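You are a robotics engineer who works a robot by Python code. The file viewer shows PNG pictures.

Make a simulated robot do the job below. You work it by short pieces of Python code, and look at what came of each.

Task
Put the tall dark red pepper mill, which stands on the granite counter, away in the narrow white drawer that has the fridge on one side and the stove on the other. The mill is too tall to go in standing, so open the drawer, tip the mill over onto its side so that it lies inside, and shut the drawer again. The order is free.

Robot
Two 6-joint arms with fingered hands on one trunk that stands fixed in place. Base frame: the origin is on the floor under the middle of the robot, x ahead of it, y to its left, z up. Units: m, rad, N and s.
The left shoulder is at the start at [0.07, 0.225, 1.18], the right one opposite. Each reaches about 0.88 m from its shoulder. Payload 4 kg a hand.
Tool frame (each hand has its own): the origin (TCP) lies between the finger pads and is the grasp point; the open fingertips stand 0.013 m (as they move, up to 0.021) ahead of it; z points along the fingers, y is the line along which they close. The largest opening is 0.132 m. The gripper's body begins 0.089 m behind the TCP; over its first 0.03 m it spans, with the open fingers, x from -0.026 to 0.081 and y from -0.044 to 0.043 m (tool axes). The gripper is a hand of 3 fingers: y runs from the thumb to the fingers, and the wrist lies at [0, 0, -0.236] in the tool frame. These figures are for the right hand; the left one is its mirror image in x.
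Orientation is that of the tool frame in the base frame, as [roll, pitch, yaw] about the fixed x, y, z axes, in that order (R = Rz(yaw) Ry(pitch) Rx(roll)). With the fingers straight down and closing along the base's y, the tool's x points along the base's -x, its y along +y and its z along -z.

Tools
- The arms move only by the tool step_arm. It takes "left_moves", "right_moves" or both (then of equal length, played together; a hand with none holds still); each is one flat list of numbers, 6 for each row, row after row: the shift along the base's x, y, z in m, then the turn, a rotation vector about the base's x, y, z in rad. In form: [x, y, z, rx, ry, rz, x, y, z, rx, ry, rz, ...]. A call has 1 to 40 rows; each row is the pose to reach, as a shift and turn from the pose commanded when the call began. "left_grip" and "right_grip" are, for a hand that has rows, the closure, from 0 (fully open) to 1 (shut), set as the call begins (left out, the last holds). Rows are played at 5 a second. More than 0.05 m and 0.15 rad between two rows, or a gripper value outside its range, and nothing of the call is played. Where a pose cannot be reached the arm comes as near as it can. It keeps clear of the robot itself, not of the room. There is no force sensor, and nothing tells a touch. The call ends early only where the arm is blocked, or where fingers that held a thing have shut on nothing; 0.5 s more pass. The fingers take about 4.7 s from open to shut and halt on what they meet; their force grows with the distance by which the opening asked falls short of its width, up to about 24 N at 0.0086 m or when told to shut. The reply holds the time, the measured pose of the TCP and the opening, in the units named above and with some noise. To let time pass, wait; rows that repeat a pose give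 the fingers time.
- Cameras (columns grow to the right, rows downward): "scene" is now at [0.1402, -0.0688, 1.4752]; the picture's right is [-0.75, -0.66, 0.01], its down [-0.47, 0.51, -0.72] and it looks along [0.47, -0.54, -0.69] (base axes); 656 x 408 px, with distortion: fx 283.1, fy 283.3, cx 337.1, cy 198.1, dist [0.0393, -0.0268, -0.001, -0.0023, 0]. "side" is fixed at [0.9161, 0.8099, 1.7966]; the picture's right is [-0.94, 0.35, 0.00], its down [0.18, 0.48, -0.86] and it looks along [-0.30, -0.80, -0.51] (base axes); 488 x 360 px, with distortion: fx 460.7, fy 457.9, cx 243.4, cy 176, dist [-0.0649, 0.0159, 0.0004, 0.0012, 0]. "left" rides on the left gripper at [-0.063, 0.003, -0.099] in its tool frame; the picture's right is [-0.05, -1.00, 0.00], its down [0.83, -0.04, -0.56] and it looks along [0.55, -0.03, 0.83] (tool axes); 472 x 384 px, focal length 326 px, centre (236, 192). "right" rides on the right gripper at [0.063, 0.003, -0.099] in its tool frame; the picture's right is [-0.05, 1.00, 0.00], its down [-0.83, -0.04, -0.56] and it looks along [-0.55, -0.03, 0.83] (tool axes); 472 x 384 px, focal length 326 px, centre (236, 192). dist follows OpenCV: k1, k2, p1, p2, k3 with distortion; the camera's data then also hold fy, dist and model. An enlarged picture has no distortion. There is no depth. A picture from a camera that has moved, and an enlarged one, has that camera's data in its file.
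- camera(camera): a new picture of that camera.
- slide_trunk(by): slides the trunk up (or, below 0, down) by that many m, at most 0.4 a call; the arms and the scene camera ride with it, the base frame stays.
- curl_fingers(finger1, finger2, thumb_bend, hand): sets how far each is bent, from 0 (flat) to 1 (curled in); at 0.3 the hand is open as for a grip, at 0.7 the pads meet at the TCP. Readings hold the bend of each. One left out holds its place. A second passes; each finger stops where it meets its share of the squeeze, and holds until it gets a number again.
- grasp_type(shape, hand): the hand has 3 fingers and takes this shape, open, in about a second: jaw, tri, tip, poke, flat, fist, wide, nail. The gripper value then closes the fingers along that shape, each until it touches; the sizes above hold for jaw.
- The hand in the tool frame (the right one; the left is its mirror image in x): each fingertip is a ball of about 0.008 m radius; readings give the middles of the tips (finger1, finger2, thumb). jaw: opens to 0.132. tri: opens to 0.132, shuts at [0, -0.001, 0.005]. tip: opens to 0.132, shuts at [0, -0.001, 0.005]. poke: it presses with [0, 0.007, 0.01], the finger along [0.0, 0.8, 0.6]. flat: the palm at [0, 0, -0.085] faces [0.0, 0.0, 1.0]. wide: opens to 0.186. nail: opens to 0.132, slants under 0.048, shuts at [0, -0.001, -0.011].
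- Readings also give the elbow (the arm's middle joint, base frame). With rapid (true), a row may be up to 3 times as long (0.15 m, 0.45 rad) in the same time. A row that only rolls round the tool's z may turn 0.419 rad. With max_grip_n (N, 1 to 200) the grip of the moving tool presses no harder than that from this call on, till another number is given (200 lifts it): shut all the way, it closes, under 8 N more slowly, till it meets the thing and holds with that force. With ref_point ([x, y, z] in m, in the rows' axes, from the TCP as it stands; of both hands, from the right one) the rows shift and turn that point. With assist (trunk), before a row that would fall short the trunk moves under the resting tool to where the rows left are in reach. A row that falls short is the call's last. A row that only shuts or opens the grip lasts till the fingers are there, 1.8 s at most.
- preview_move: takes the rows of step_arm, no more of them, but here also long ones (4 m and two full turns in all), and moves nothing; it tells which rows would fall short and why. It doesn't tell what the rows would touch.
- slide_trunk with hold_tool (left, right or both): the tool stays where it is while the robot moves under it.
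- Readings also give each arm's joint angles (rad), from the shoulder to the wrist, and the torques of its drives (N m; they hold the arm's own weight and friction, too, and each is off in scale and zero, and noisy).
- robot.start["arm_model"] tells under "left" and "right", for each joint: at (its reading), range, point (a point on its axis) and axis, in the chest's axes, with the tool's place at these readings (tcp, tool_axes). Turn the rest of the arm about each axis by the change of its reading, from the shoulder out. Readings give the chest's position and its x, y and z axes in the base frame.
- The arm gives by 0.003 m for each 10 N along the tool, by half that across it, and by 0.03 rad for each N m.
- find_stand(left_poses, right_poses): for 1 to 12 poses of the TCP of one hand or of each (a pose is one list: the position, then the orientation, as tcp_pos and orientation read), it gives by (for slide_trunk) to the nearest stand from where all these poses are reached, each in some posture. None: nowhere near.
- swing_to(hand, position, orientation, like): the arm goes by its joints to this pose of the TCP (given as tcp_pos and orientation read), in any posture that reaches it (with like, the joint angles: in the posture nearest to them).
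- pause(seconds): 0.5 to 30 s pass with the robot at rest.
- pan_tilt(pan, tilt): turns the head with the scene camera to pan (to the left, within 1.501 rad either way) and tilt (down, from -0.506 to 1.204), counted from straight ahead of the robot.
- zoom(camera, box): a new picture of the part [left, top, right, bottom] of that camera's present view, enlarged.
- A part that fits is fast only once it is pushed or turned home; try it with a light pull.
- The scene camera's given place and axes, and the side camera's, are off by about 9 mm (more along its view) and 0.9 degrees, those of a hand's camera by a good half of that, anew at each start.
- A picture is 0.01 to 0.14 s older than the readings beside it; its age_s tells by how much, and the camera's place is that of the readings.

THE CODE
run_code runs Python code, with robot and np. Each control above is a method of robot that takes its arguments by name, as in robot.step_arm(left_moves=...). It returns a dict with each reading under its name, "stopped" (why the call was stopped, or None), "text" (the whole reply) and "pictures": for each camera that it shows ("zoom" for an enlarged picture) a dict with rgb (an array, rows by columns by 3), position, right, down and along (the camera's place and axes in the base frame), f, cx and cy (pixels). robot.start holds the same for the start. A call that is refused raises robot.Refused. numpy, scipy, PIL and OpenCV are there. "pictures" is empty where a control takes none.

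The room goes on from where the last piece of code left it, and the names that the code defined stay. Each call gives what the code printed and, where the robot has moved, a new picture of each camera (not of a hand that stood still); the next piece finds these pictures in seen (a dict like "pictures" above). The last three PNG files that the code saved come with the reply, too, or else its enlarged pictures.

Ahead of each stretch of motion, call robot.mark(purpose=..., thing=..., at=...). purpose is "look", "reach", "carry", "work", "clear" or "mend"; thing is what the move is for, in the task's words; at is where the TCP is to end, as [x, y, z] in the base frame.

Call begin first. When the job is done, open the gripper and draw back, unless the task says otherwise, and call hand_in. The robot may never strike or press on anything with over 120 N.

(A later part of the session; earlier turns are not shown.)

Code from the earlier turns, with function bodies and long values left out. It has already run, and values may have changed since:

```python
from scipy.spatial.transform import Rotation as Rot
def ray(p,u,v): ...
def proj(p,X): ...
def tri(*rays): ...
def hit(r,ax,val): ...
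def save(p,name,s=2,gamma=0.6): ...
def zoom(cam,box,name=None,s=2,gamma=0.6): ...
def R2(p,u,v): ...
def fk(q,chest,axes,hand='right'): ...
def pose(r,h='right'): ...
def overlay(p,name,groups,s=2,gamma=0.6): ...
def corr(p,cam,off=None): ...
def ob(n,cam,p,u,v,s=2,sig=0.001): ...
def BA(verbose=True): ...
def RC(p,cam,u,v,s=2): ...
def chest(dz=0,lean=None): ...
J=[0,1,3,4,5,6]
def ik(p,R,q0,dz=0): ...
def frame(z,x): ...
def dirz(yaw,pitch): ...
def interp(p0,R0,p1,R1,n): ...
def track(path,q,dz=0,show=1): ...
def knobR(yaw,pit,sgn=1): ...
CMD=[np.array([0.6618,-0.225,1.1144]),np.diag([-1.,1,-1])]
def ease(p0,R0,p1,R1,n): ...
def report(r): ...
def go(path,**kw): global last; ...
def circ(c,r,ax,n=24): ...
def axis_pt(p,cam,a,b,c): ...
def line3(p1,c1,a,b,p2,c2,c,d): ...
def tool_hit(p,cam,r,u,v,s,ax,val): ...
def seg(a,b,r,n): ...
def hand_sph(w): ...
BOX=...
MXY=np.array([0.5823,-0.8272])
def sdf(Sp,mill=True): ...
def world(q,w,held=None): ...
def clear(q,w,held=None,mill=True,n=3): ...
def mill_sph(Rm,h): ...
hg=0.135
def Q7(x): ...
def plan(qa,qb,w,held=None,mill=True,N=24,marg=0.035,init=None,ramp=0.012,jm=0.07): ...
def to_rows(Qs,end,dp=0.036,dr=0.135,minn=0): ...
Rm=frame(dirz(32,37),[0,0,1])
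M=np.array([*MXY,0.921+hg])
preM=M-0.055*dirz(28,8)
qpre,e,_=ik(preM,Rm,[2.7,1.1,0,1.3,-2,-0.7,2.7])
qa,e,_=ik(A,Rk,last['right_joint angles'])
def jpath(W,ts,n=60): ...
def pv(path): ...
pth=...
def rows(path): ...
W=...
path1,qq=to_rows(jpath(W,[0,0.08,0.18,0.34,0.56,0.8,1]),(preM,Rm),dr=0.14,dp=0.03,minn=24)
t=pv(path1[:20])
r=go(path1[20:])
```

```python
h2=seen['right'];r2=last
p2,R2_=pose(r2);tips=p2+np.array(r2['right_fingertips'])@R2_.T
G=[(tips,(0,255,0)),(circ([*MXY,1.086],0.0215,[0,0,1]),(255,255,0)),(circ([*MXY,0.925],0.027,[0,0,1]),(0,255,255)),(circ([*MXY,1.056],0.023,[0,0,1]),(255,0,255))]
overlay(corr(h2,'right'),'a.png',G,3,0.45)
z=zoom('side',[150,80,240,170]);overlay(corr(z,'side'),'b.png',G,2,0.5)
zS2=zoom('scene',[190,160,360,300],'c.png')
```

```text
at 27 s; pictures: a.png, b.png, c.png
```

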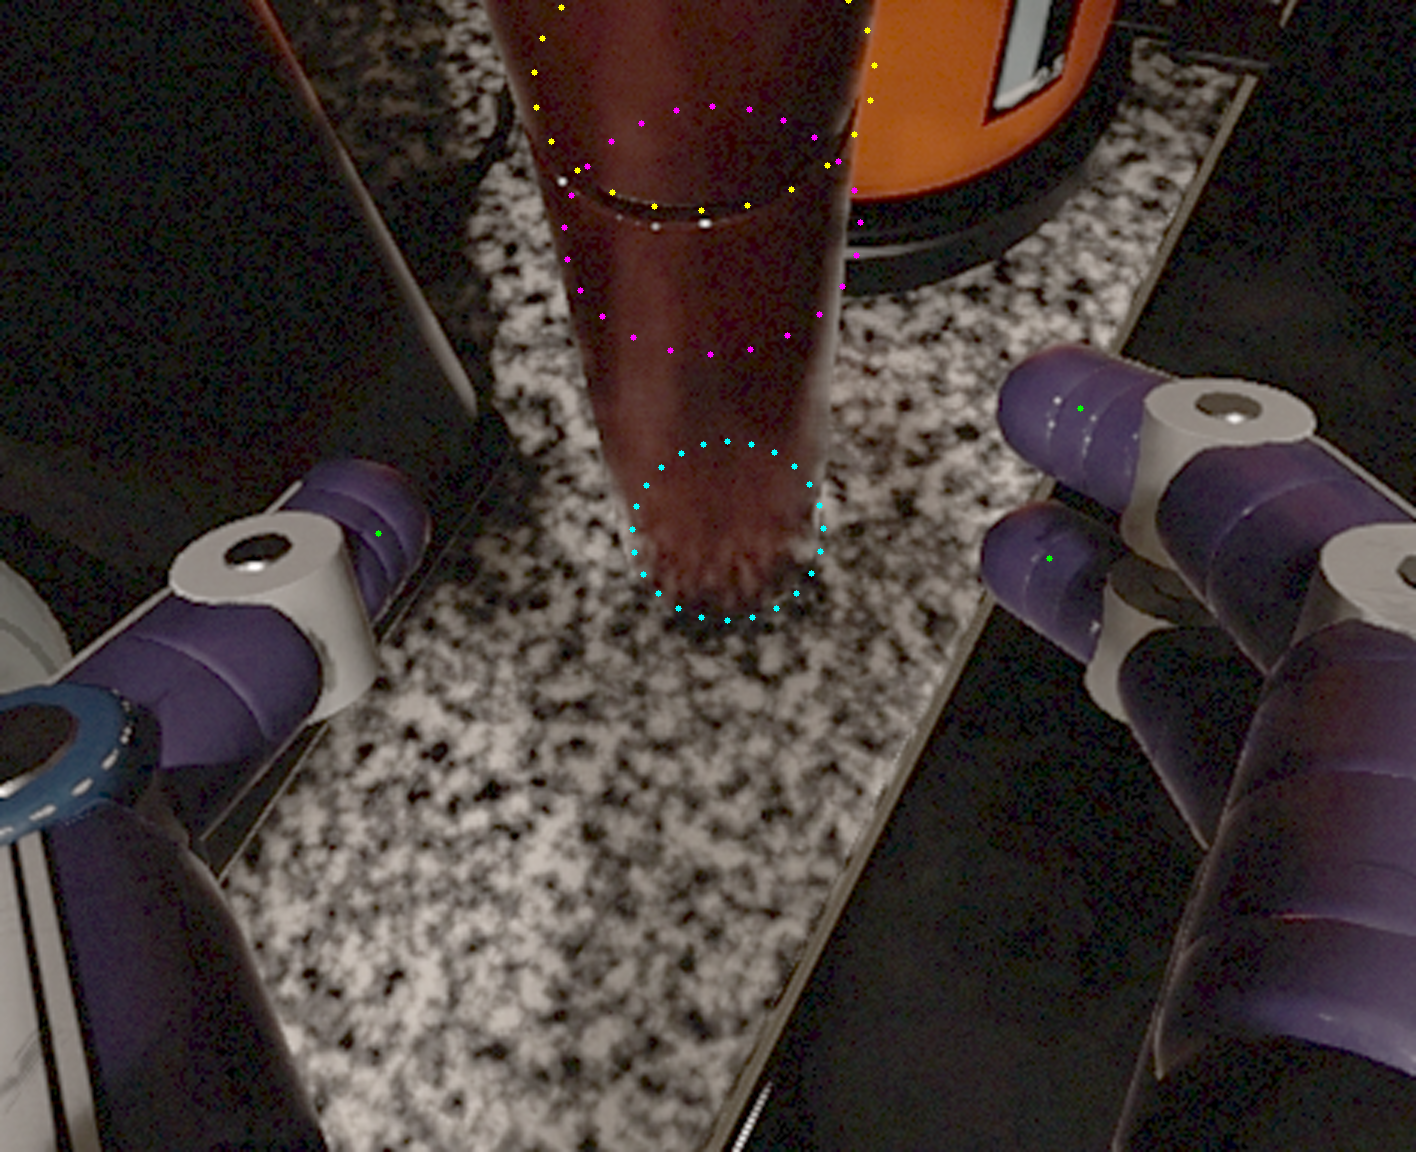

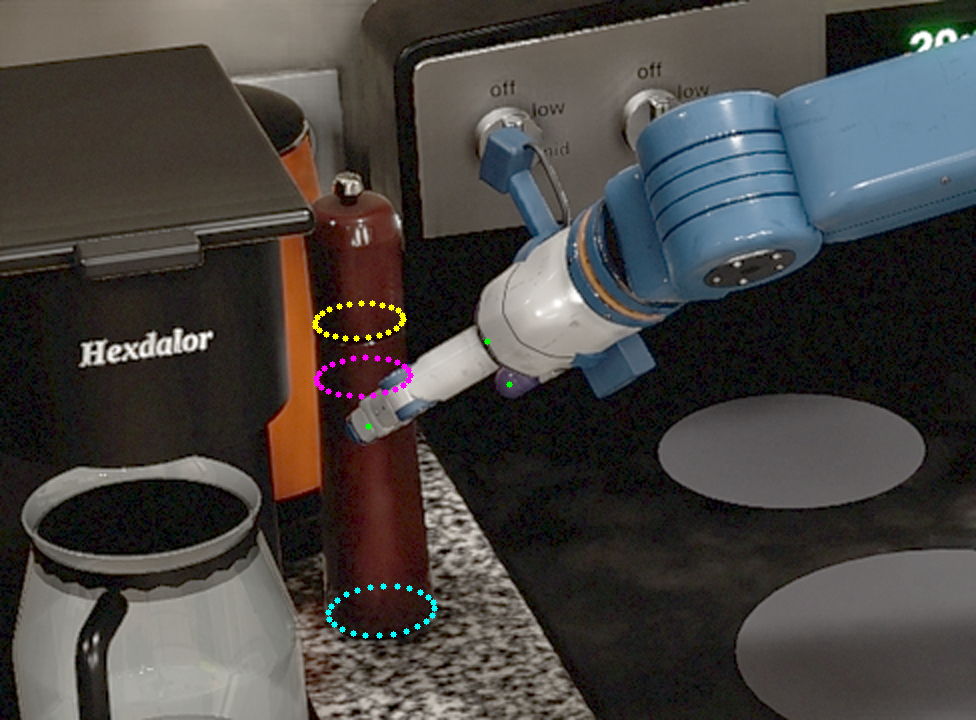

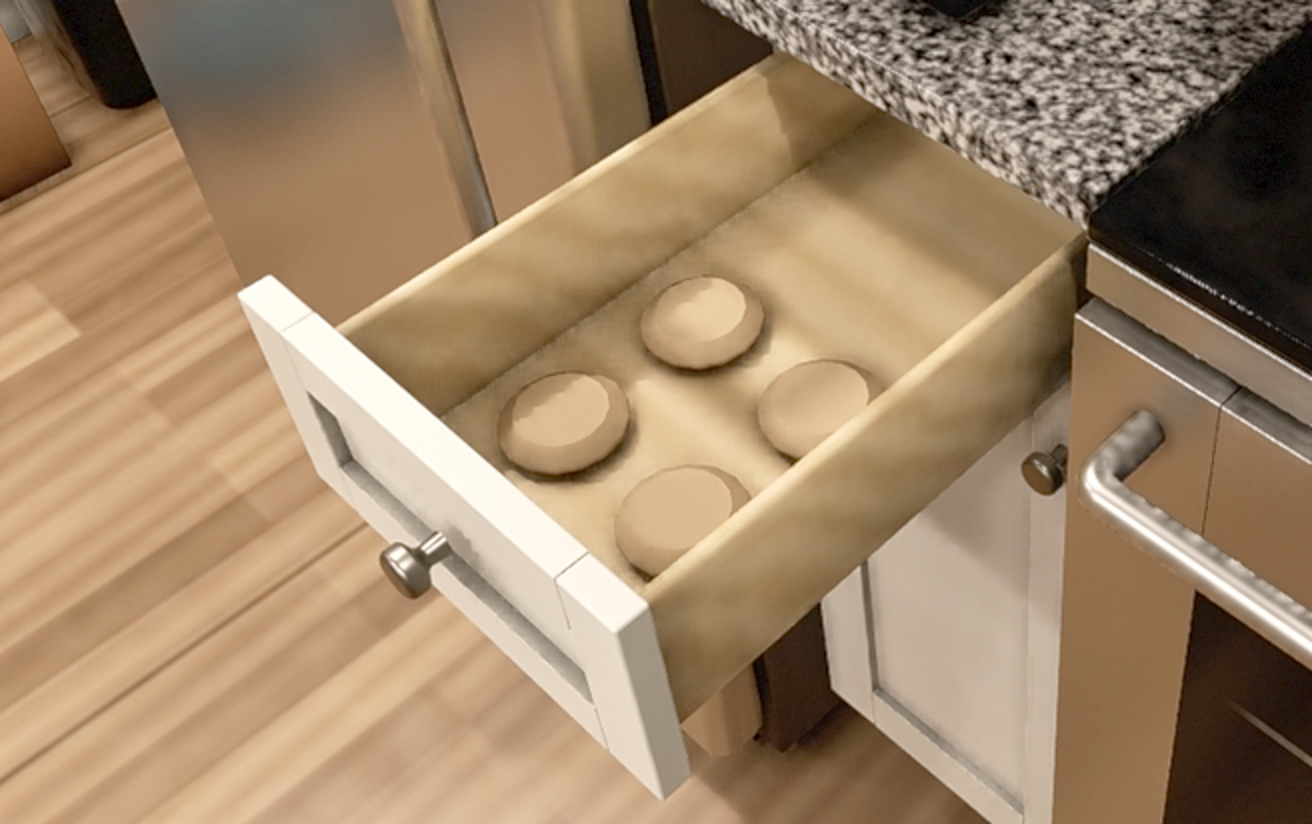

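```python
BOX['discs']=([0.575,-0.478,0.75],[0.747,-0.305,0.779])
BN=list(BOX);BLO=np.array([BOX[n][0] for n in BN]);BHI=np.array([BOX[n][1] for n in BN])
held=mill_sph(Rm,hg)
def RX(d): return Rot.from_rotvec([np.radians(d),0,0]).as_matrix()
def RY(d): return Rot.from_rotvec([0,np.radians(d),0]).as_matrix()
def RZ(d): return Rot.from_rotvec([0,0,np.radians(d)]).as_matrix()
Rp=RY(-9)@frame([0,0,-1],[0,1,0])@frame(Rm.T@dirz(32,0),Rm.T@[0,0,1]).T
def carryW(Rp):
    WP=[(M,Rm,[2.4,1,0,1,-1.6,-.5,2.7]),(M+[-0.004,0.012,0.025],Rm,None),(np.array([0.562,-0.69,1.10]),frame(dirz(24,44),[0,0,1])@RZ(-6),None),(np.array([0.58,-0.52,1.11]),frame(dirz(12,48),[0,0,1])@RZ(-45),None),
    (np.array([0.63,-0.40,1.06]),frame(dirz(10,58),[0,0,1])@RZ(-115),None),(np.array([0.657,-0.385,0.935]),RX(20)@Rp,None),(np.array([0.661,-0.425,0.845]),RX(11)@Rp,None),(np.array([0.661,-0.50,0.818]),RX(2)@Rp,None)]
    W=[]
    for p,R,g in WP:
        q,e,_=ik(p,R,g if g is not None else q);W.append(q[J]);print(q[J].round(2),round(e,4))
    return W,WP[-1][:2]
W,end=carryW(Rp)
path2,qq=to_rows(jpath(W,[0,0.08,0.22,0.38,0.56,0.75,0.88,1]),end,dr=0.125,dp=0.03,minn=30)
print(len(path2))
for (p,R),q in zip(path2,qq): print(p.round(3),(R@Rm.T)[:,2].round(2),q[J].round(2),clear(q,0.046,held,False,n=2))
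print(pv([(M,Rm)]+path2[:39]))
```

```text
[ 2.45  1.02  1.   -1.62 -0.53  2.68] 0.0
[ 2.57  1.04  1.08 -1.7  -0.61  2.69] 0.0
[ 2.79  0.94  1.48 -1.76 -1.    2.92] 0.0
[ 2.66  0.42  1.6  -1.28 -1.06  2.6 ] 0.0
[ 2.45  0.13  1.42 -0.78 -1.01  1.3 ] 0.0
[ 2.22  0.21  1.32 -0.58 -0.77  0.3 ] 0.0
[ 1.97  0.21  1.21 -0.84 -0.69  0.51] 0.0
[ 1.83  0.28  1.07 -1.06 -0.71  0.6 ] 0.0
39
[ 0.58  -0.827  1.068] [-0.01  0.01  1.  ] [ 2.5   1.03  1.02 -1.65 -0.55  2.68] [('counter', -0.006), ('coffee', 0.026)]
[ 0.578 -0.82   1.077] [-0.  0.  1.] [ 2.55  1.04  1.06 -1.69 -0.59  2.69] [('counter', 0.003), ('coffee', 0.027)]
[ 0.578 -0.806  1.084] [ 0.01 -0.01  1.  ] [ 2.6   1.04  1.11 -1.71 -0.65  2.7 ] [('counter', 0.01), ('coffee', 0.027)]
[ 0.576 -0.778  1.087] [ 0.03 -0.05  1.  ] [ 2.67  1.02  1.2  -1.73 -0.74  2.76] [('counter', 0.014), ('coffee', 0.027)]
[ 0.572 -0.749  1.09 ] [ 0.05 -0.08  1.  ] [ 2.72  1.01  1.29 -1.74 -0.84  2.82] [('counter', 0.017), ('coffee', 0.029)]
[ 0.567 -0.72   1.094] [ 0.08 -0.09  0.99] [ 2.76  0.98  1.38 -1.76 -0.92  2.88] [('counter', 0.021), ('coffee', 0.032)]
[ 0.562 -0.694  1.099] [ 0.11 -0.08  0.99] [ 2.79  0.95  1.46 -1.76 -0.99  2.92] [('counter', 0.026), ('coffee', 0.036)]
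[ 0.565 -0.673  1.105] [ 0.17 -0.05  0.98] [ 2.79  0.9   1.51 -1.74 -1.02  2.91] [('counter', 0.033), ('coffee', 0.033)]
[ 0.57  -0.645  1.113] [ 0.24 -0.02  0.97] [ 2.77  0.81  1.54 -1.67 -1.03  2.87] [('coffee', 0.03), ('counter', 0.043)]
[ 0.574 -0.617  1.118] [0.31 0.01 0.95] [ 2.75  0.72  1.56 -1.59 -1.04  2.83] [('coffee', 0.024), ('counter', 0.05)]
[ 0.577 -0.588  1.12 ] [0.38 0.03 0.92] [ 2.73  0.63  1.58 -1.5  -1.05  2.78] [('coffee', 0.016), ('counter', 0.055)]
[ 0.579 -0.558  1.119] [0.45 0.06 0.89] [ 2.7   0.54  1.59 -1.41 -1.06  2.71] [('coffee', 0.028), ('counter', 0.058)]
[ 0.58  -0.53   1.113] [0.53 0.09 0.84] [ 2.67  0.45  1.6  -1.31 -1.06  2.64] [('coffee', 0.052), ('stove', 0.057)]
[ 0.581 -0.505  1.105] [0.6  0.13 0.79] [ 2.64  0.38  1.6  -1.22 -1.06  2.53] [('stove', 0.055), ('counter', 0.059)]
[ 0.585 -0.489  1.101] [0.66 0.18 0.73] [ 2.62  0.33  1.58 -1.15 -1.06  2.4 ] [('stove', 0.06), ('counter', 0.065)]
[ 0.59  -0.474  1.098] [0.7  0.24 0.67] [ 2.6   0.29  1.56 -1.09 -1.06  2.27] [('stove', 0.065), ('counter', 0.071)]
[ 0.596 -0.461  1.096] [0.72 0.3  0.62] [ 2.58  0.25  1.54 -1.04 -1.05  2.13] [('stove', 0.071), ('counter', 0.076)]
[ 0.602 -0.449  1.093] [0.74 0.37 0.56] [ 2.56  0.22  1.52 -0.99 -1.05  2.  ] [('stove', 0.076), ('counter', 0.081)]
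[ 0.608 -0.438  1.089] [0.74 0.44 0.51] [ 2.54  0.19  1.5  -0.94 -1.04  1.86] [('stove', 0.08), ('counter', 0.085)]
[ 0.614 -0.427  1.085] [0.72 0.51 0.46] [ 2.52  0.17  1.48 -0.9  -1.03  1.73] [('stove', 0.084), ('counter', 0.087)]
[ 0.62  -0.417  1.079] [0.7  0.58 0.42] [ 2.5   0.15  1.46 -0.86 -1.03  1.59] [('stove', 0.087), ('counter', 0.088)]
[ 0.625 -0.409  1.073] [0.66 0.65 0.37] [ 2.48  0.14  1.44 -0.82 -1.02  1.46] [('counter', 0.087), ('stove', 0.088)]
[ 0.629 -0.401  1.063] [0.62 0.71 0.34] [ 2.46  0.13  1.42 -0.78 -1.01  1.33] [('counter', 0.082), ('stove', 0.088)]
[ 0.632 -0.397  1.051] [0.57 0.76 0.31] [ 2.44  0.13  1.41 -0.75 -1.    1.2 ] [('counter', 0.074), ('stove', 0.084)]
[ 0.634 -0.393  1.038] [0.51 0.81 0.3 ] [ 2.41  0.14  1.39 -0.72 -0.98  1.06] [('counter', 0.063), ('stove', 0.081)]
[ 0.637 -0.39   1.025] [0.43 0.85 0.29] [ 2.39  0.14  1.38 -0.7  -0.96  0.93] [('counter', 0.052), ('stove', 0.081)]
[ 0.64  -0.387  1.012] [0.35 0.89 0.29] [ 2.37  0.16  1.37 -0.67 -0.93  0.79] [('counter', 0.041), ('coffee', 0.08)]
[ 0.644 -0.386  0.998] [0.26 0.92 0.3 ] [ 2.34  0.17  1.36 -0.65 -0.9   0.66] [('counter', 0.029), ('coffee', 0.073)]
[ 0.648 -0.384  0.983] [0.16 0.93 0.31] [ 2.32  0.18  1.35 -0.62 -0.86  0.52] [('counter', 0.019), ('coffee', 0.069)]
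[ 0.652 -0.384  0.963] [0.07 0.94 0.33] [ 2.28  0.2   1.34 -0.6  -0.82  0.38] [('counter', 0.013), ('rail', 0.063)]
[ 0.656 -0.385  0.942] [0.01 0.94 0.34] [ 2.23  0.21  1.32 -0.58 -0.78  0.3 ] [('counter', 0.012), ('rail', 0.057)]
[ 0.658 -0.388  0.92 ] [0.   0.94 0.34] [ 2.18  0.21  1.3  -0.6  -0.76  0.31] [('counter', 0.01), ('rail', 0.053)]
[ 0.66  -0.397  0.894] [0.01 0.95 0.3 ] [ 2.12  0.21  1.27 -0.65 -0.73  0.37] [('counter', 0.01), ('rail', 0.043)]
[ 0.66  -0.409  0.87 ] [0.01 0.97 0.25] [ 2.05  0.21  1.25 -0.74 -0.71  0.44] [('counter', 0.019), ('rail', 0.032)]
[ 0.661 -0.421  0.85 ] [0.   0.98 0.21] [ 1.99  0.21  1.22 -0.82 -0.69  0.5 ] [('rail', 0.027), ('counter', 0.031)]
[ 0.662 -0.434  0.836] [-0.01  0.99  0.16] [ 1.94  0.21  1.18 -0.88 -0.69  0.54] [('rail', 0.023), ('discs', 0.025)]
[ 0.662 -0.451  0.826] [-0.01  0.99  0.12] [ 1.9   0.23  1.15 -0.94 -0.69  0.56] [('discs', 0.019), ('rail', 0.02)]
[ 0.662 -0.474  0.82 ] [-0.01  1.    0.08] [ 1.86  0.25  1.11 -1.   -0.7   0.59] [('discs', 0.017), ('rail', 0.019)]
[ 0.661 -0.5    0.818] [0.   1.   0.03] [ 1.83  0.28  1.07 -1.06 -0.71  0.6 ] [('rail', 0.015), ('discs', 0.018)]
every row is in reach
at 27 s; pictures: scene, side
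```

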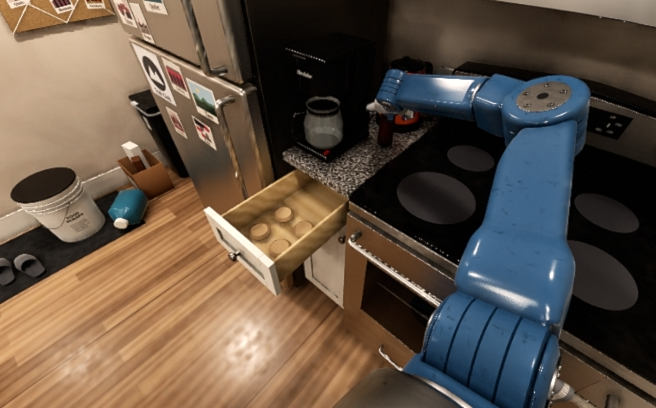

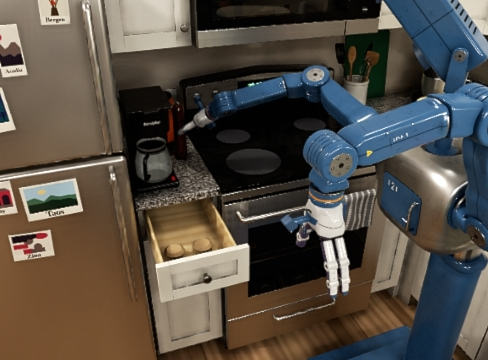

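```python
robot.mark(purpose='reach',thing='dark red pepper mill',at=M.tolist())
Mg=M+[0.001,0.0005,0]
r=go(ease(*CMD,Mg,Rm,5),right_grip=0.48)
assert not r['stopped'] and np.linalg.norm(pose(r)[0]-M)<0.005
r=go([(Mg,Rm)],right_grip=1.0)
h3=robot.camera(camera='right')['pictures']['right'];r3=r
overlay(corr(h3,'right'),'a.png',G[1:],2,0.45)
z=zoom('side',[150,80,240,170]);overlay(corr(z,'side'),'b.png',G[1:],2,0.5)
```

```text
stopped None
time_s 28.8
right_tcp_pos [0.5822, -0.8276, 1.0561]
right_orientation [3.132, -0.906, -1.009]
right_width 0.0681
right_bend [0.49, 0.49, 0.49]
right_fingertips [[0.0121, 0.0422, 0.0049], [-0.0123, 0.0416, 0.0056], [0.0004, -0.0436, 0.0046]]
right_joint angles [2.433, 1.011, 0.0, 0.981, -1.55, -0.539, 2.623]
right_joint torques [11.6, -12.21, -0.28, -4.75, -0.19, 0.37, 0.03]
chest position [0.0234, -0.0004, 1.1794]
chest axes [[0.9998, 0.0, -0.0192], [0.0, 1.0, 0.0], [0.0192, 0.0, 0.9998]]
err [-0.0011 -0.0009  0.0001] [ 0.013   0.0151 -0.0043]
stopped None
time_s 30.7
right_tcp_pos [0.5819, -0.8276, 1.0559]
right_orientation [3.132, -0.906, -1.009]
right_width 0.0406
right_bend [0.59, 0.58, 0.57]
right_fingertips [[0.012, 0.0268, 0.0048], [-0.0114, 0.0276, 0.0049], [0.0004, -0.0288, 0.0026]]
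right_joint angles [2.435, 1.011, 0.0, 0.981, -1.552, -0.539, 2.625]
right_joint torques [11.93, -12.17, -0.31, -5.06, -0.2, 0.3, -0.05]
chest position [0.0233, -0.0005, 1.1794]
chest axes [[0.9998, 0.0, -0.0191], [0.0, 1.0, 0.0001], [0.0191, -0.0001, 0.9998]]
err [-0.0014 -0.0009 -0.0001] [ 0.013   0.0151 -0.0043]
at 31 s; pictures: scene, right, side, a.png, b.png
```

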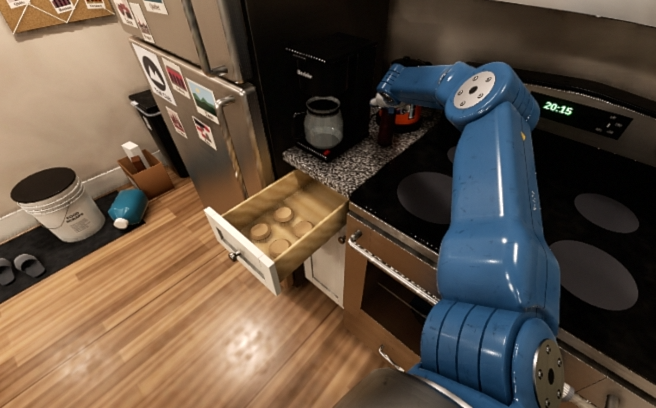

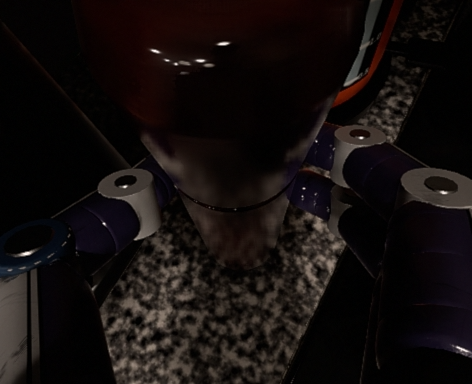

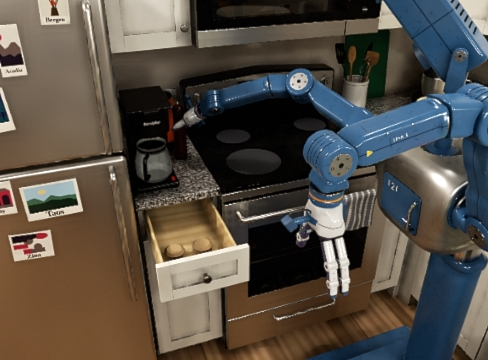

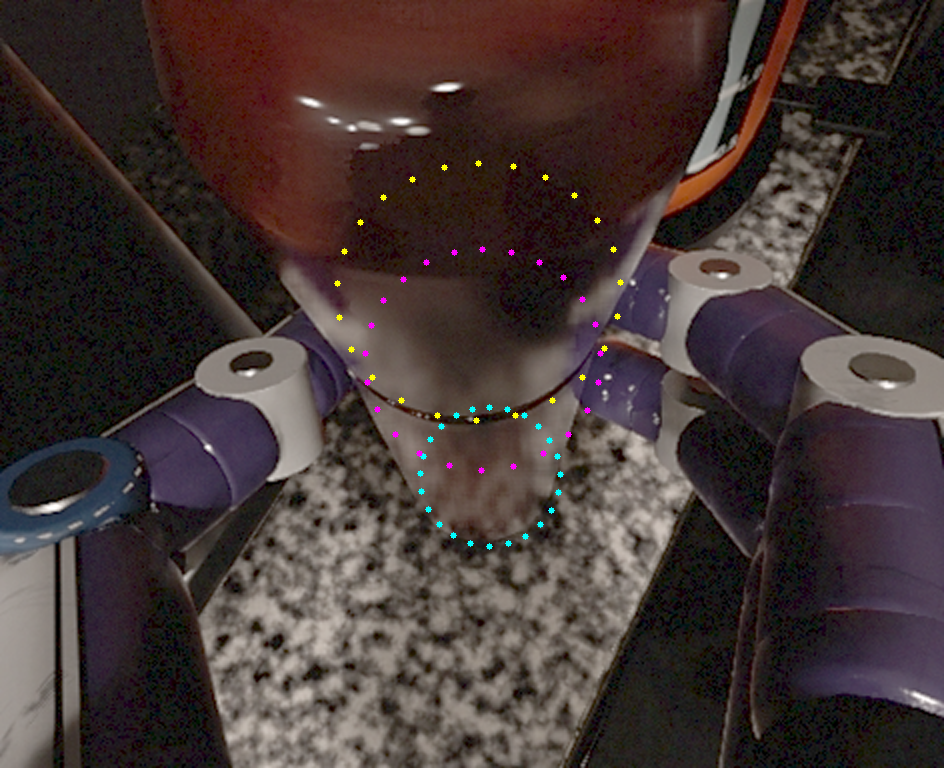

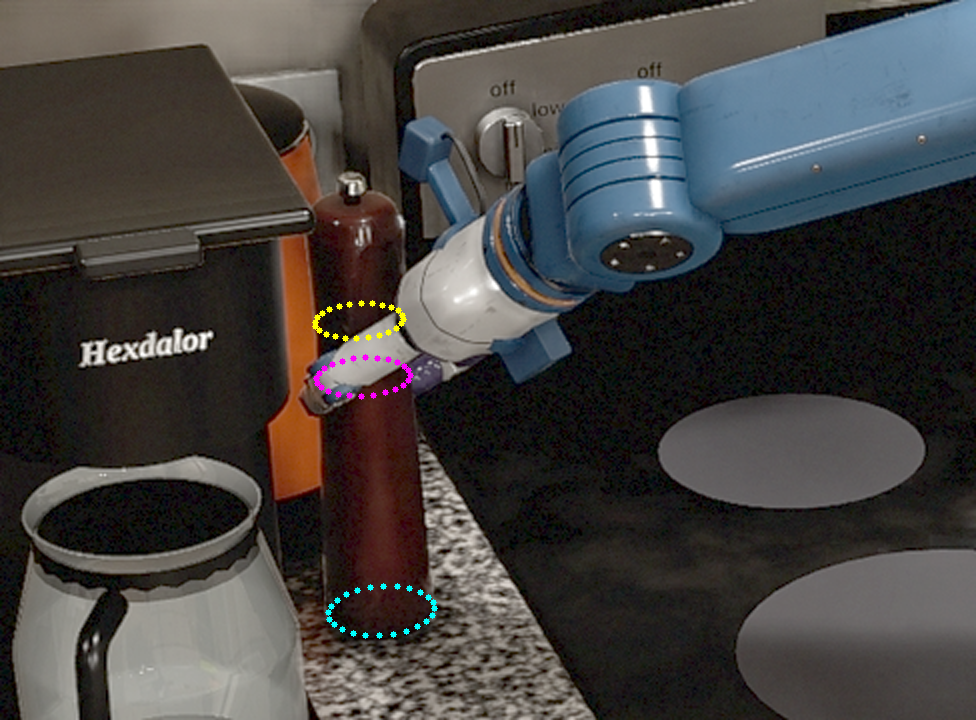

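```python
def carryW(Rp):
    WP=[(Mg,Rm,[2.4,1,0,1,-1.6,-.5,2.7]),(M+[-0.004,0.012,0.027],Rm,None),(np.array([0.558,-0.69,1.10]),frame(dirz(24,45),[0,0,1])@RZ(-6),None),(np.array([0.568,-0.52,1.105]),frame(dirz(11,49),[0,0,1])@RZ(-42),None),
    (np.array([0.63,-0.39,1.055]),frame(dirz(10,58),[0,0,1])@RZ(-115),None),(np.array([0.657,-0.372,0.935]),RX(21)@Rp,None),(np.array([0.661,-0.42,0.845]),RX(11)@Rp,None),(np.array([0.661,-0.50,0.816]),RX(2)@Rp,None)]
    W=[]
    for p,R,g in WP:
        q,e,_=ik(p,R,g if g is not None else q);W.append(q[J]);print(q[J].round(2),round(e,4))
    return W,WP[-1][:2]
W,end=carryW(Rp)
path2,qq=to_rows(jpath(W,[0,0.08,0.22,0.38,0.56,0.75,0.88,1]),end,dr=0.125,dp=0.027,minn=30)
print(len(path2),[clear(q,0.042,held,False,n=1)[0] for q in qq])
t=pv(path2[:11]);print(t);assert t.startswith('every')
robot.mark(purpose='carry',thing='dark red pepper mill into the narrow white drawer',at=[0.661,-0.553,0.786])
r=go(path2[:11])
def millG(r):
    p,R=pose(r);a=R@pose(r3)[1].T@[0,0,1]
    return [(circ(p+a*(s-hg),rr,a),c) for s,rr,c in [(0.004,0.027,(0,255,255)),(0.165,0.0215,(255,255,0)),(0.238,0.006,(0,255,0))]]
h=robot.camera(camera='right')['pictures']['right'];overlay(corr(h,'right'),'a.png',millG(r),2,0.5)
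z=zoom('side',[140,90,260,210]);overlay(corr(z,'side'),'b.png',millG(r),2,0.5)
```

```text
[ 2.44  1.02  1.   -1.61 -0.53  2.68] 0.0
[ 2.57  1.04  1.08 -1.69 -0.62  2.68] 0.0
[ 2.81  0.96  1.48 -1.75 -1.01  2.9 ] 0.0
[ 2.69  0.45  1.64 -1.29 -1.08  2.68] 0.0
[ 2.45  0.1   1.42 -0.76 -1.    1.31] 0.0
[ 2.22  0.19  1.32 -0.55 -0.77  0.29] 0.0
[ 1.98  0.2   1.21 -0.84 -0.69  0.52] 0.0
[ 1.83  0.28  1.06 -1.06 -0.71  0.6 ] 0.0
40 [('counter', -0.005), ('counter', 0.005), ('counter', 0.013), ('counter', 0.017), ('counter', 0.02), ('counter', 0.023), ('counter', 0.027), ('counter', 0.029), ('counter', 0.035), ('coffee', 0.034), ('coffee', 0.028), ('coffee', 0.028), ('coffee', 0.043), ('stove', 0.048), ('stove', 0.053), ('stove', 0.059), ('stove', 0.065), ('stove', 0.071), ('stove', 0.076), ('stove', 0.08), ('stove', 0.084), ('stove', 0.086), ('counter', 0.088), ('counter', 0.083), ('counter', 0.075), ('counter', 0.065), ('counter', 0.056), ('counter', 0.046), ('counter', 0.037), ('counter', 0.03), ('counter', 0.027), ('counter', 0.026), ('counter', 0.023), ('counter', 0.019), ('counter', 0.022), ('counter', 0.031), ('discs', 0.023), ('discs', 0.018), ('discs', 0.016), ('discs', 0.016)]
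every row is in reach
stopped None
time_s 34.2
right_tcp_pos [0.567, -0.5972, 1.1133]
right_orientation [2.781, -0.664, -0.705]
right_width 0.0405
right_bend [0.59, 0.58, 0.57]
right_fingertips [[0.012, 0.0268, 0.0048], [-0.0114, 0.0276, 0.0049], [0.0004, -0.0288, 0.0026]]
right_joint angles [2.759, 0.689, 0.0, 1.593, -1.527, -1.068, 2.805]
right_joint torques [12.43, -10.72, 0.29, -6.02, -0.82, -0.09, -0.04]
chest position [0.0234, -0.0009, 1.1794]
chest axes [[0.9998, 0.0, -0.0193], [0.0, 1.0, 0.0005], [0.0193, -0.0005, 0.9998]]
err [-0.0003  0.0011  0.0007] [ 0.0097  0.0089 -0.0022]
at 34 s; pictures: scene, right, side, a.png, b.png
```

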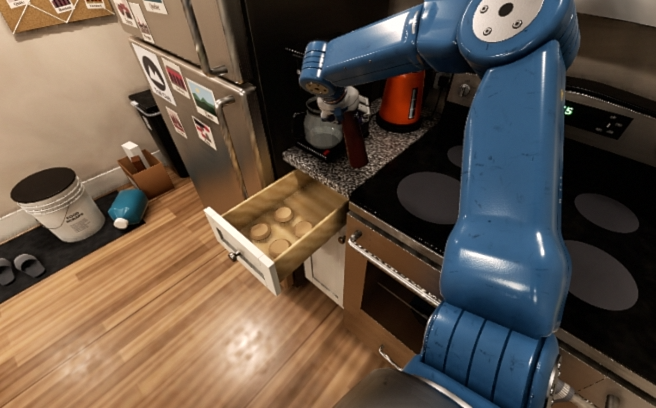

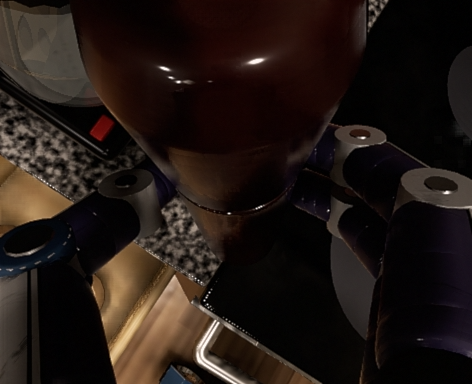

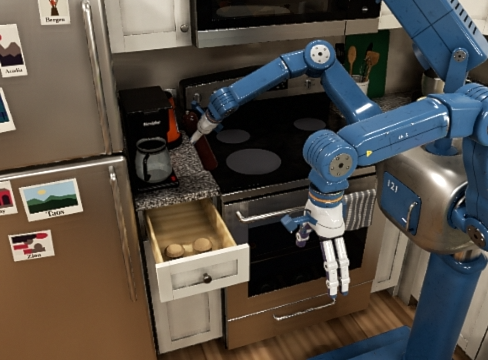

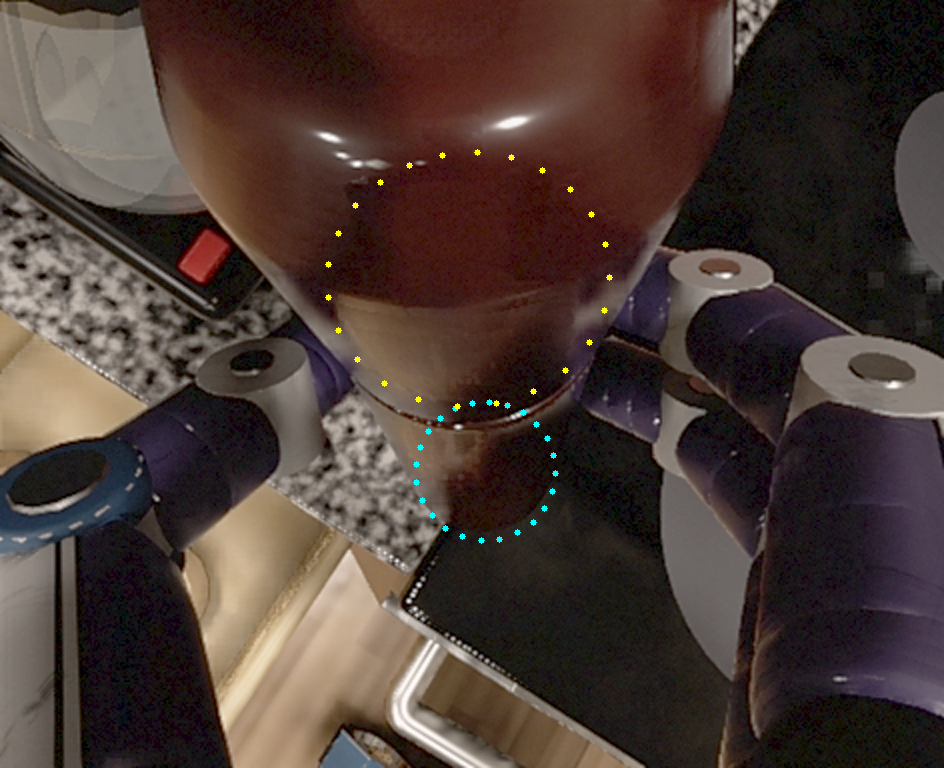

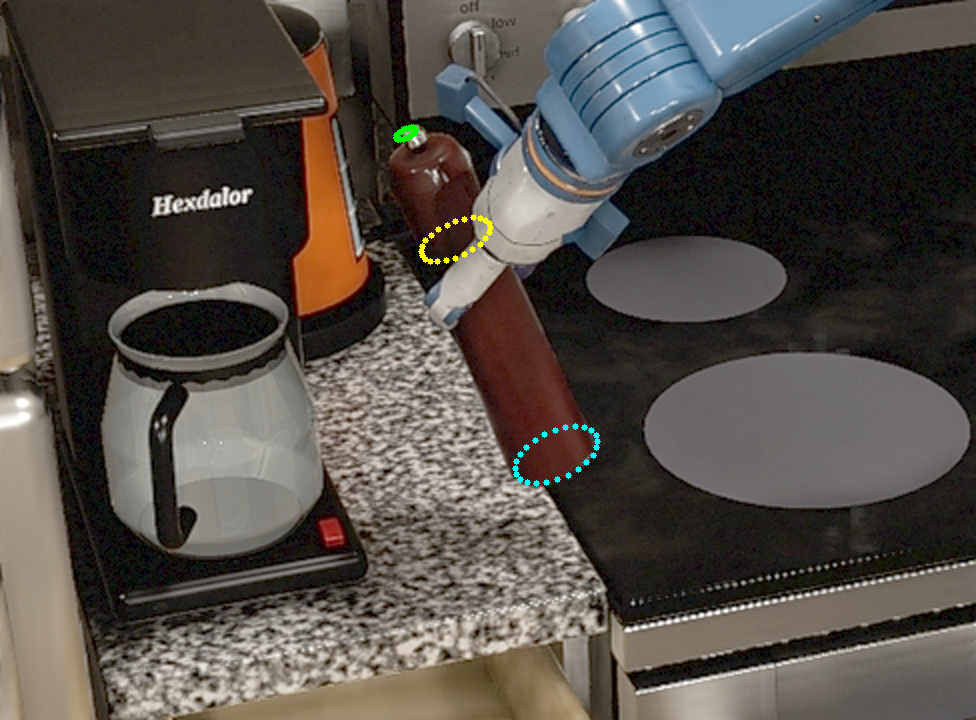

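```python
t=pv(path2[11:32]);print(t);assert t.startswith('every')
r=go(path2[11:32])
h=robot.camera(camera='right')['pictures']['right'];overlay(corr(h,'right'),'a.png',millG(r),2,0.5)
z1=zoom('side',[130,150,270,290]);overlay(corr(z1,'side'),'b.png',millG(r),2,0.5)
z2=zoom('scene',[190,130,350,280]);overlay(corr(z2,'scene'),'c.png',millG(r),2,0.5)
```

```text
every row is in reach
stopped None
time_s 38.9
right_tcp_pos [0.6559, -0.3709, 0.9409]
right_orientation [2.993, 0.278, 1.474]
right_width 0.0405
right_bend [0.59, 0.58, 0.57]
right_fingertips [[0.0131, 0.0261, 0.0045], [-0.0114, 0.0276, 0.0049], [0.0004, -0.0292, 0.0042]]
right_joint angles [2.238, 0.185, 0.0, 1.337, -0.553, -0.778, 0.302]
right_joint torques [18.39, -2.21, 0.23, -5.57, -0.44, 0.18, 0.07]
chest position [0.024, -0.0008, 1.1794]
chest axes [[0.9998, 0.0, -0.0198], [0.0, 1.0, 0.0003], [0.0198, -0.0003, 0.9998]]
err [-0.0004  0.0006  0.0002] [-0.0041  0.0055  0.0042]
at 39 s; pictures: scene, right, side, a.png, b.png, c.png
```

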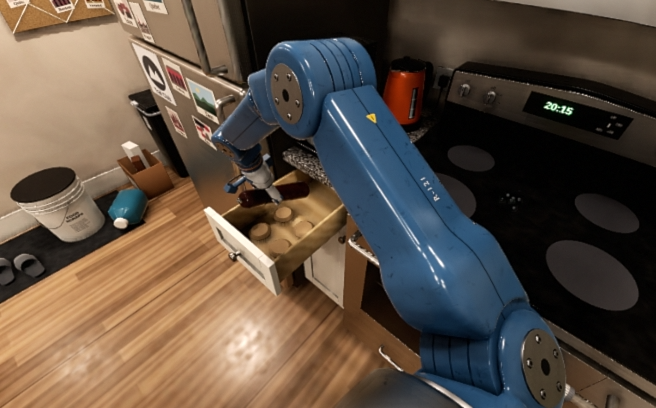

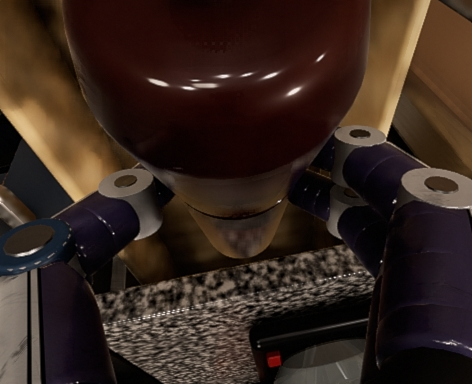

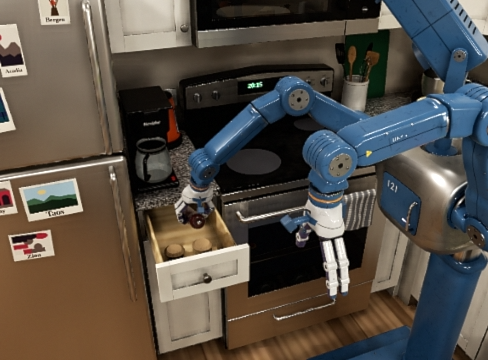

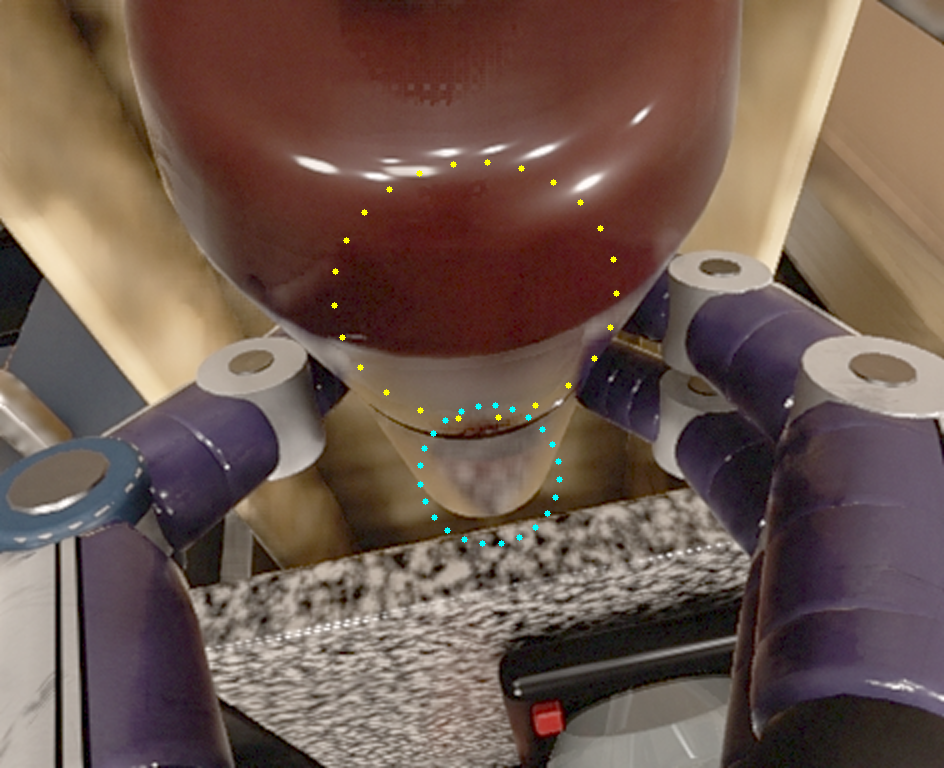

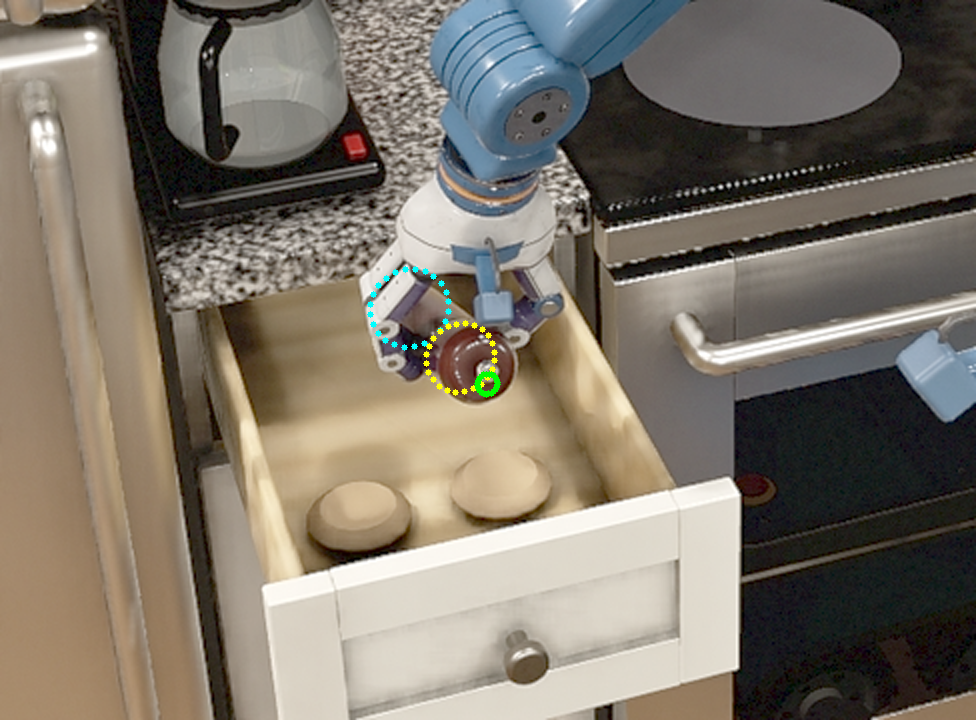

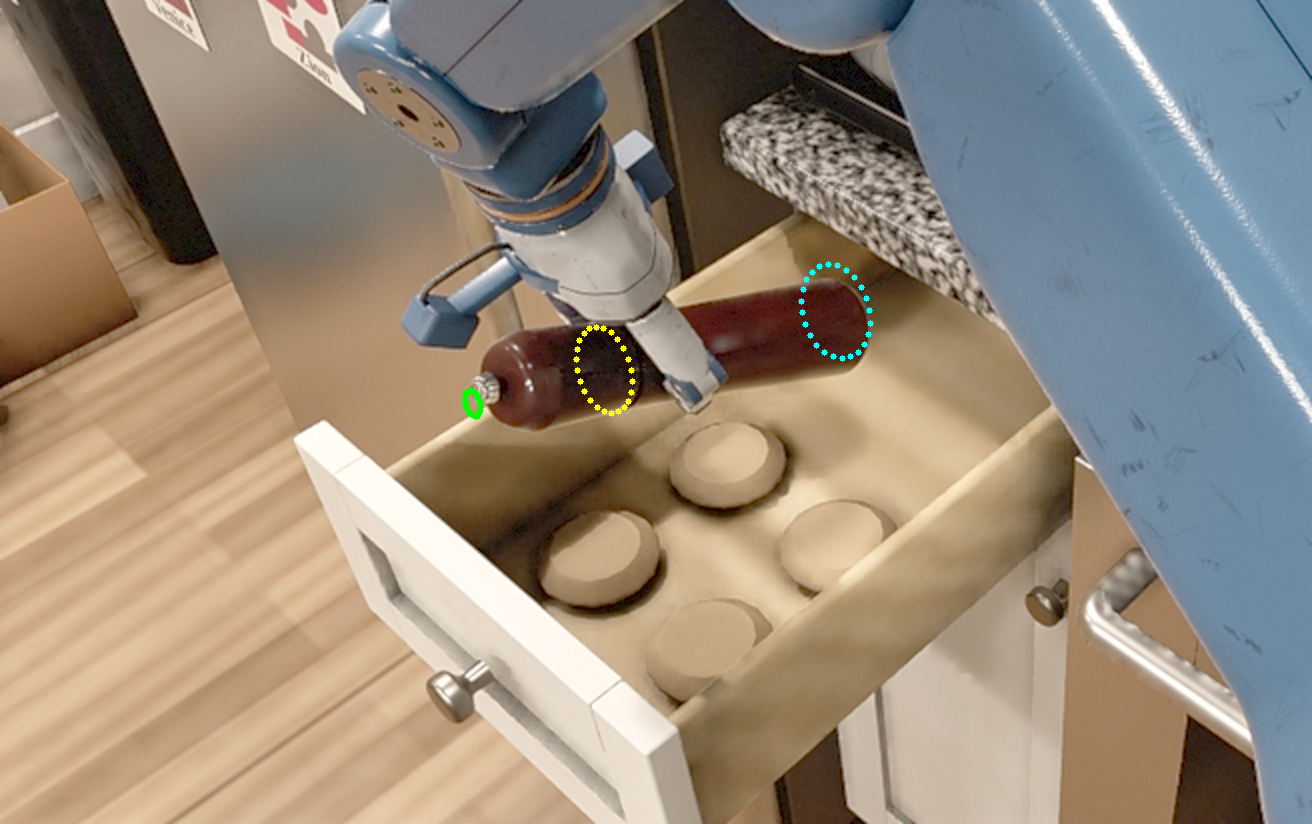

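```python
p,R=pose(last)
nut,e=tri(RC(z1,'side',486,371),RC(z2,'scene',485,388));print(nut,e,np.linalg.norm(nut-p))
o,d=RC(z2,'scene',836,326);cand=[o+d*t for t in np.arange(0.7,1.1,0.0005)]
a0=(nut-p)/np.linalg.norm(nut-p);base=min(cand,key=lambda c:np.linalg.norm(c-(nut-0.233*a0)));print(base,np.linalg.norm(nut-base))
a=(nut-base)/np.linalg.norm(nut-base);print('axis',a,'nominal',R@Rm.T@[0,0,1],'tool',R.T@a,'nut tool',R.T@(nut-p))
a_t=R.T@a;nut_t=R.T@(nut-p)
prof=[(0.015,0.028),(0.04,0.027),(0.07,0.026),(0.1,0.025),(0.13,0.023),(0.16,0.022),(0.185,0.023),(0.208,0.024),(0.238,0.008)]
held=np.array([list(nut_t+a_t*(s-0.237))+[rr] for s,rr in prof])
Rp2=RX(-4.5)@Rp;print('axis at place',Rp2@a_t)
WP=[(CMD[0],CMD[1]),(np.array([0.661,-0.412,0.855]),RX(8)@Rp),(np.array([0.661,-0.50,0.814]),RX(-2.5)@Rp),(np.array([0.661,-0.56,0.797]),Rp2)]
q=last['right_joint angles'];W=[]
for pp,RR in WP: q,e,_=ik(pp,RR,q);W.append(q[J])
path3,qq=to_rows(jpath(W,[0,0.38,0.72,1]),WP[-1],dr=0.1,dp=0.024,minn=13)
for (pp,RR),q in zip(path3,qq): print(pp.round(3),(RR@a_t).round(2),q[J].round(2),clear(q,0.042,held,False,n=3))
t=pv(path3);print(t)
```

```text
[ 0.6554 -0.2824  0.9839] [0.0004, 0.0004] 0.09841726257172155
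[ 0.6556 -0.4922  0.8815] 0.23346231468165599
axis [-0.0009  0.8987  0.4386] nominal [0.0013 0.9356 0.3532] tool [ 0.7397  0.012  -0.6728] nut tool [ 0.0729  0.0007 -0.0661]
axis at place [-0.0025  0.9999  0.0145]
[ 0.657 -0.378  0.922] [0.01 0.92 0.4 ] [ 2.19  0.17  1.32 -0.62 -0.76  0.37] [('counter', 0.024), ('front', 0.061), ('rail', 0.066)]
[ 0.658 -0.384  0.904] [0.01 0.93 0.36] [ 2.14  0.17  1.3  -0.68 -0.75  0.43] [('counter', 0.021), ('front', 0.051), ('discs', 0.056)]
[ 0.659 -0.392  0.888] [0.01 0.95 0.32] [ 2.09  0.16  1.29 -0.75 -0.73  0.49] [('counter', 0.022), ('front', 0.045), ('discs', 0.048)]
[ 0.66  -0.401  0.873] [0.01 0.96 0.28] [ 2.05  0.16  1.26 -0.81 -0.73  0.54] [('counter', 0.026), ('discs', 0.041), ('rail', 0.041)]
[ 0.661 -0.409  0.859] [0.   0.97 0.24] [ 2.    0.16  1.24 -0.87 -0.72  0.59] [('counter', 0.031), ('discs', 0.035), ('rail', 0.036)]
[ 0.662 -0.42   0.847] [-0.01  0.98  0.2 ] [ 1.96  0.16  1.21 -0.94 -0.72  0.62] [('discs', 0.028), ('rail', 0.03), ('front', 0.031)]
[ 0.663 -0.438  0.837] [-0.02  0.99  0.15] [ 1.92  0.18  1.18 -1.01 -0.73  0.65] [('rail', 0.021), ('discs', 0.027), ('floor', 0.03)]
[ 0.663 -0.459  0.829] [-0.02  0.99  0.11] [ 1.88  0.2   1.14 -1.08 -0.74  0.67] [('rail', 0.017), ('discs', 0.025), ('floor', 0.028)]
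[ 0.663 -0.48   0.822] [-0.02  1.    0.07] [ 1.84  0.22  1.1  -1.13 -0.75  0.69] [('rail', 0.018), ('discs', 0.021), ('floor', 0.026)]
[ 0.661 -0.499  0.815] [-0.    1.    0.05] [ 1.8   0.25  1.06 -1.16 -0.75  0.7 ] [('discs', 0.015), ('floor', 0.021), ('rail', 0.023)]
[ 0.659 -0.513  0.807] [0.01 1.   0.04] [ 1.77  0.27  1.02 -1.16 -0.75  0.69] [('discs', 0.007), ('floor', 0.015), ('rail', 0.03)]
[ 0.659 -0.528  0.802] [0.02 1.   0.04] [ 1.74  0.29  0.97 -1.16 -0.74  0.67] [('discs', 0.001), ('floor', 0.01), ('cab', 0.029)]
[ 0.659 -0.544  0.798] [0.01 1.   0.03] [ 1.71  0.31  0.93 -1.16 -0.74  0.64] [('discs', -0.003), ('floor', 0.008), ('cab', 0.027)]
[ 0.661 -0.56   0.797] [-0.    1.    0.01] [ 1.69  0.33  0.88 -1.16 -0.73  0.6 ] [('discs', -0.001), ('floor', 0.008), ('counter', 0.012)]
every row is in reach
at 39 s; pictures: scene, side
```

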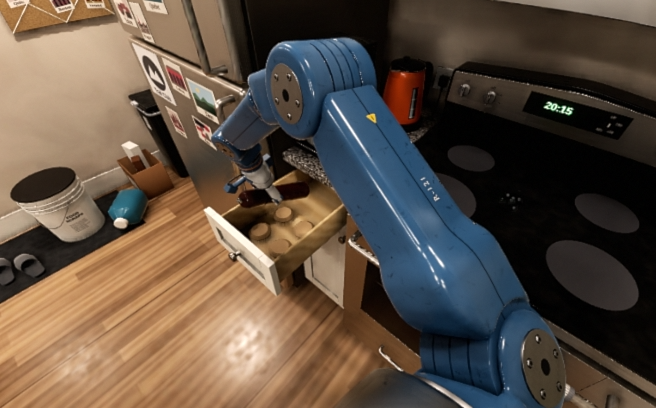

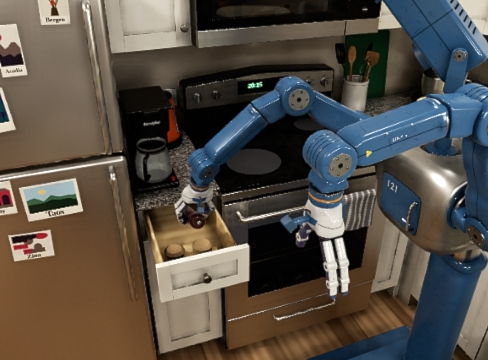

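```python
WP=[(CMD[0],CMD[1]),(np.array([0.661,-0.412,0.855]),RX(8)@Rp),(np.array([0.661,-0.50,0.817]),RX(-2)@Rp),(np.array([0.661,-0.558,0.801]),Rp2)]
q=last['right_joint angles'];W=[]
for pp,RR in WP: q,e,_=ik(pp,RR,q);W.append(q[J])
path3,qq=to_rows(jpath(W,[0,0.36,0.68,1]),WP[-1],dr=0.1,dp=0.024,minn=14)
path3=[(np.array([0.661 if i>3 else p[0],p[1],p[2]]),R) for i,(p,R) in enumerate(path3)]
r=go(path3)
def millG(r):
    p,R=pose(r);a=R@a_t;n=p+R@nut_t
    return [(circ(n+a*(s-0.237),rr,a),c) for s,rr,c in [(0.004,0.027,(0,255,255)),(0.165,0.0215,(255,255,0)),(0.237,0.006,(0,255,0))]]
h=robot.camera(camera='right')['pictures']['right'];overlay(corr(h,'right'),'a.png',millG(r),2,0.5)
z1=zoom('side',[140,175,250,275]);overlay(corr(z1,'side'),'b.png',millG(r),2,0.5)
z2=zoom('scene',[235,150,345,250]);overlay(corr(z2,'scene'),'c.png',millG(r),2,0.5)
```

```text
stopped None
time_s 42.9
right_tcp_pos [0.6596, -0.5575, 0.801]
right_orientation [2.942, 0.723, 1.448]
right_width 0.0402
right_bend [0.6, 0.58, 0.57]
right_fingertips [[0.012, 0.0258, 0.0033], [-0.0114, 0.0276, 0.0049], [0.0004, -0.0292, 0.0042]]
right_joint angles [1.698, 0.326, 0.0, 0.902, -1.168, -0.742, 0.613]
right_joint torques [19.77, -1.27, 0.09, -5.71, -0.67, -0.38, -0.02]
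chest position [0.0237, -0.0008, 1.1794]
chest axes [[0.9998, 0.0, -0.0195], [0.0, 1.0, 0.0003], [0.0195, -0.0003, 0.9998]]
err [-0.0014  0.0005  0.    ] [-0.0077  0.0073 -0.0033]
at 43 s; pictures: scene, right, side, a.png, b.png, c.png
```

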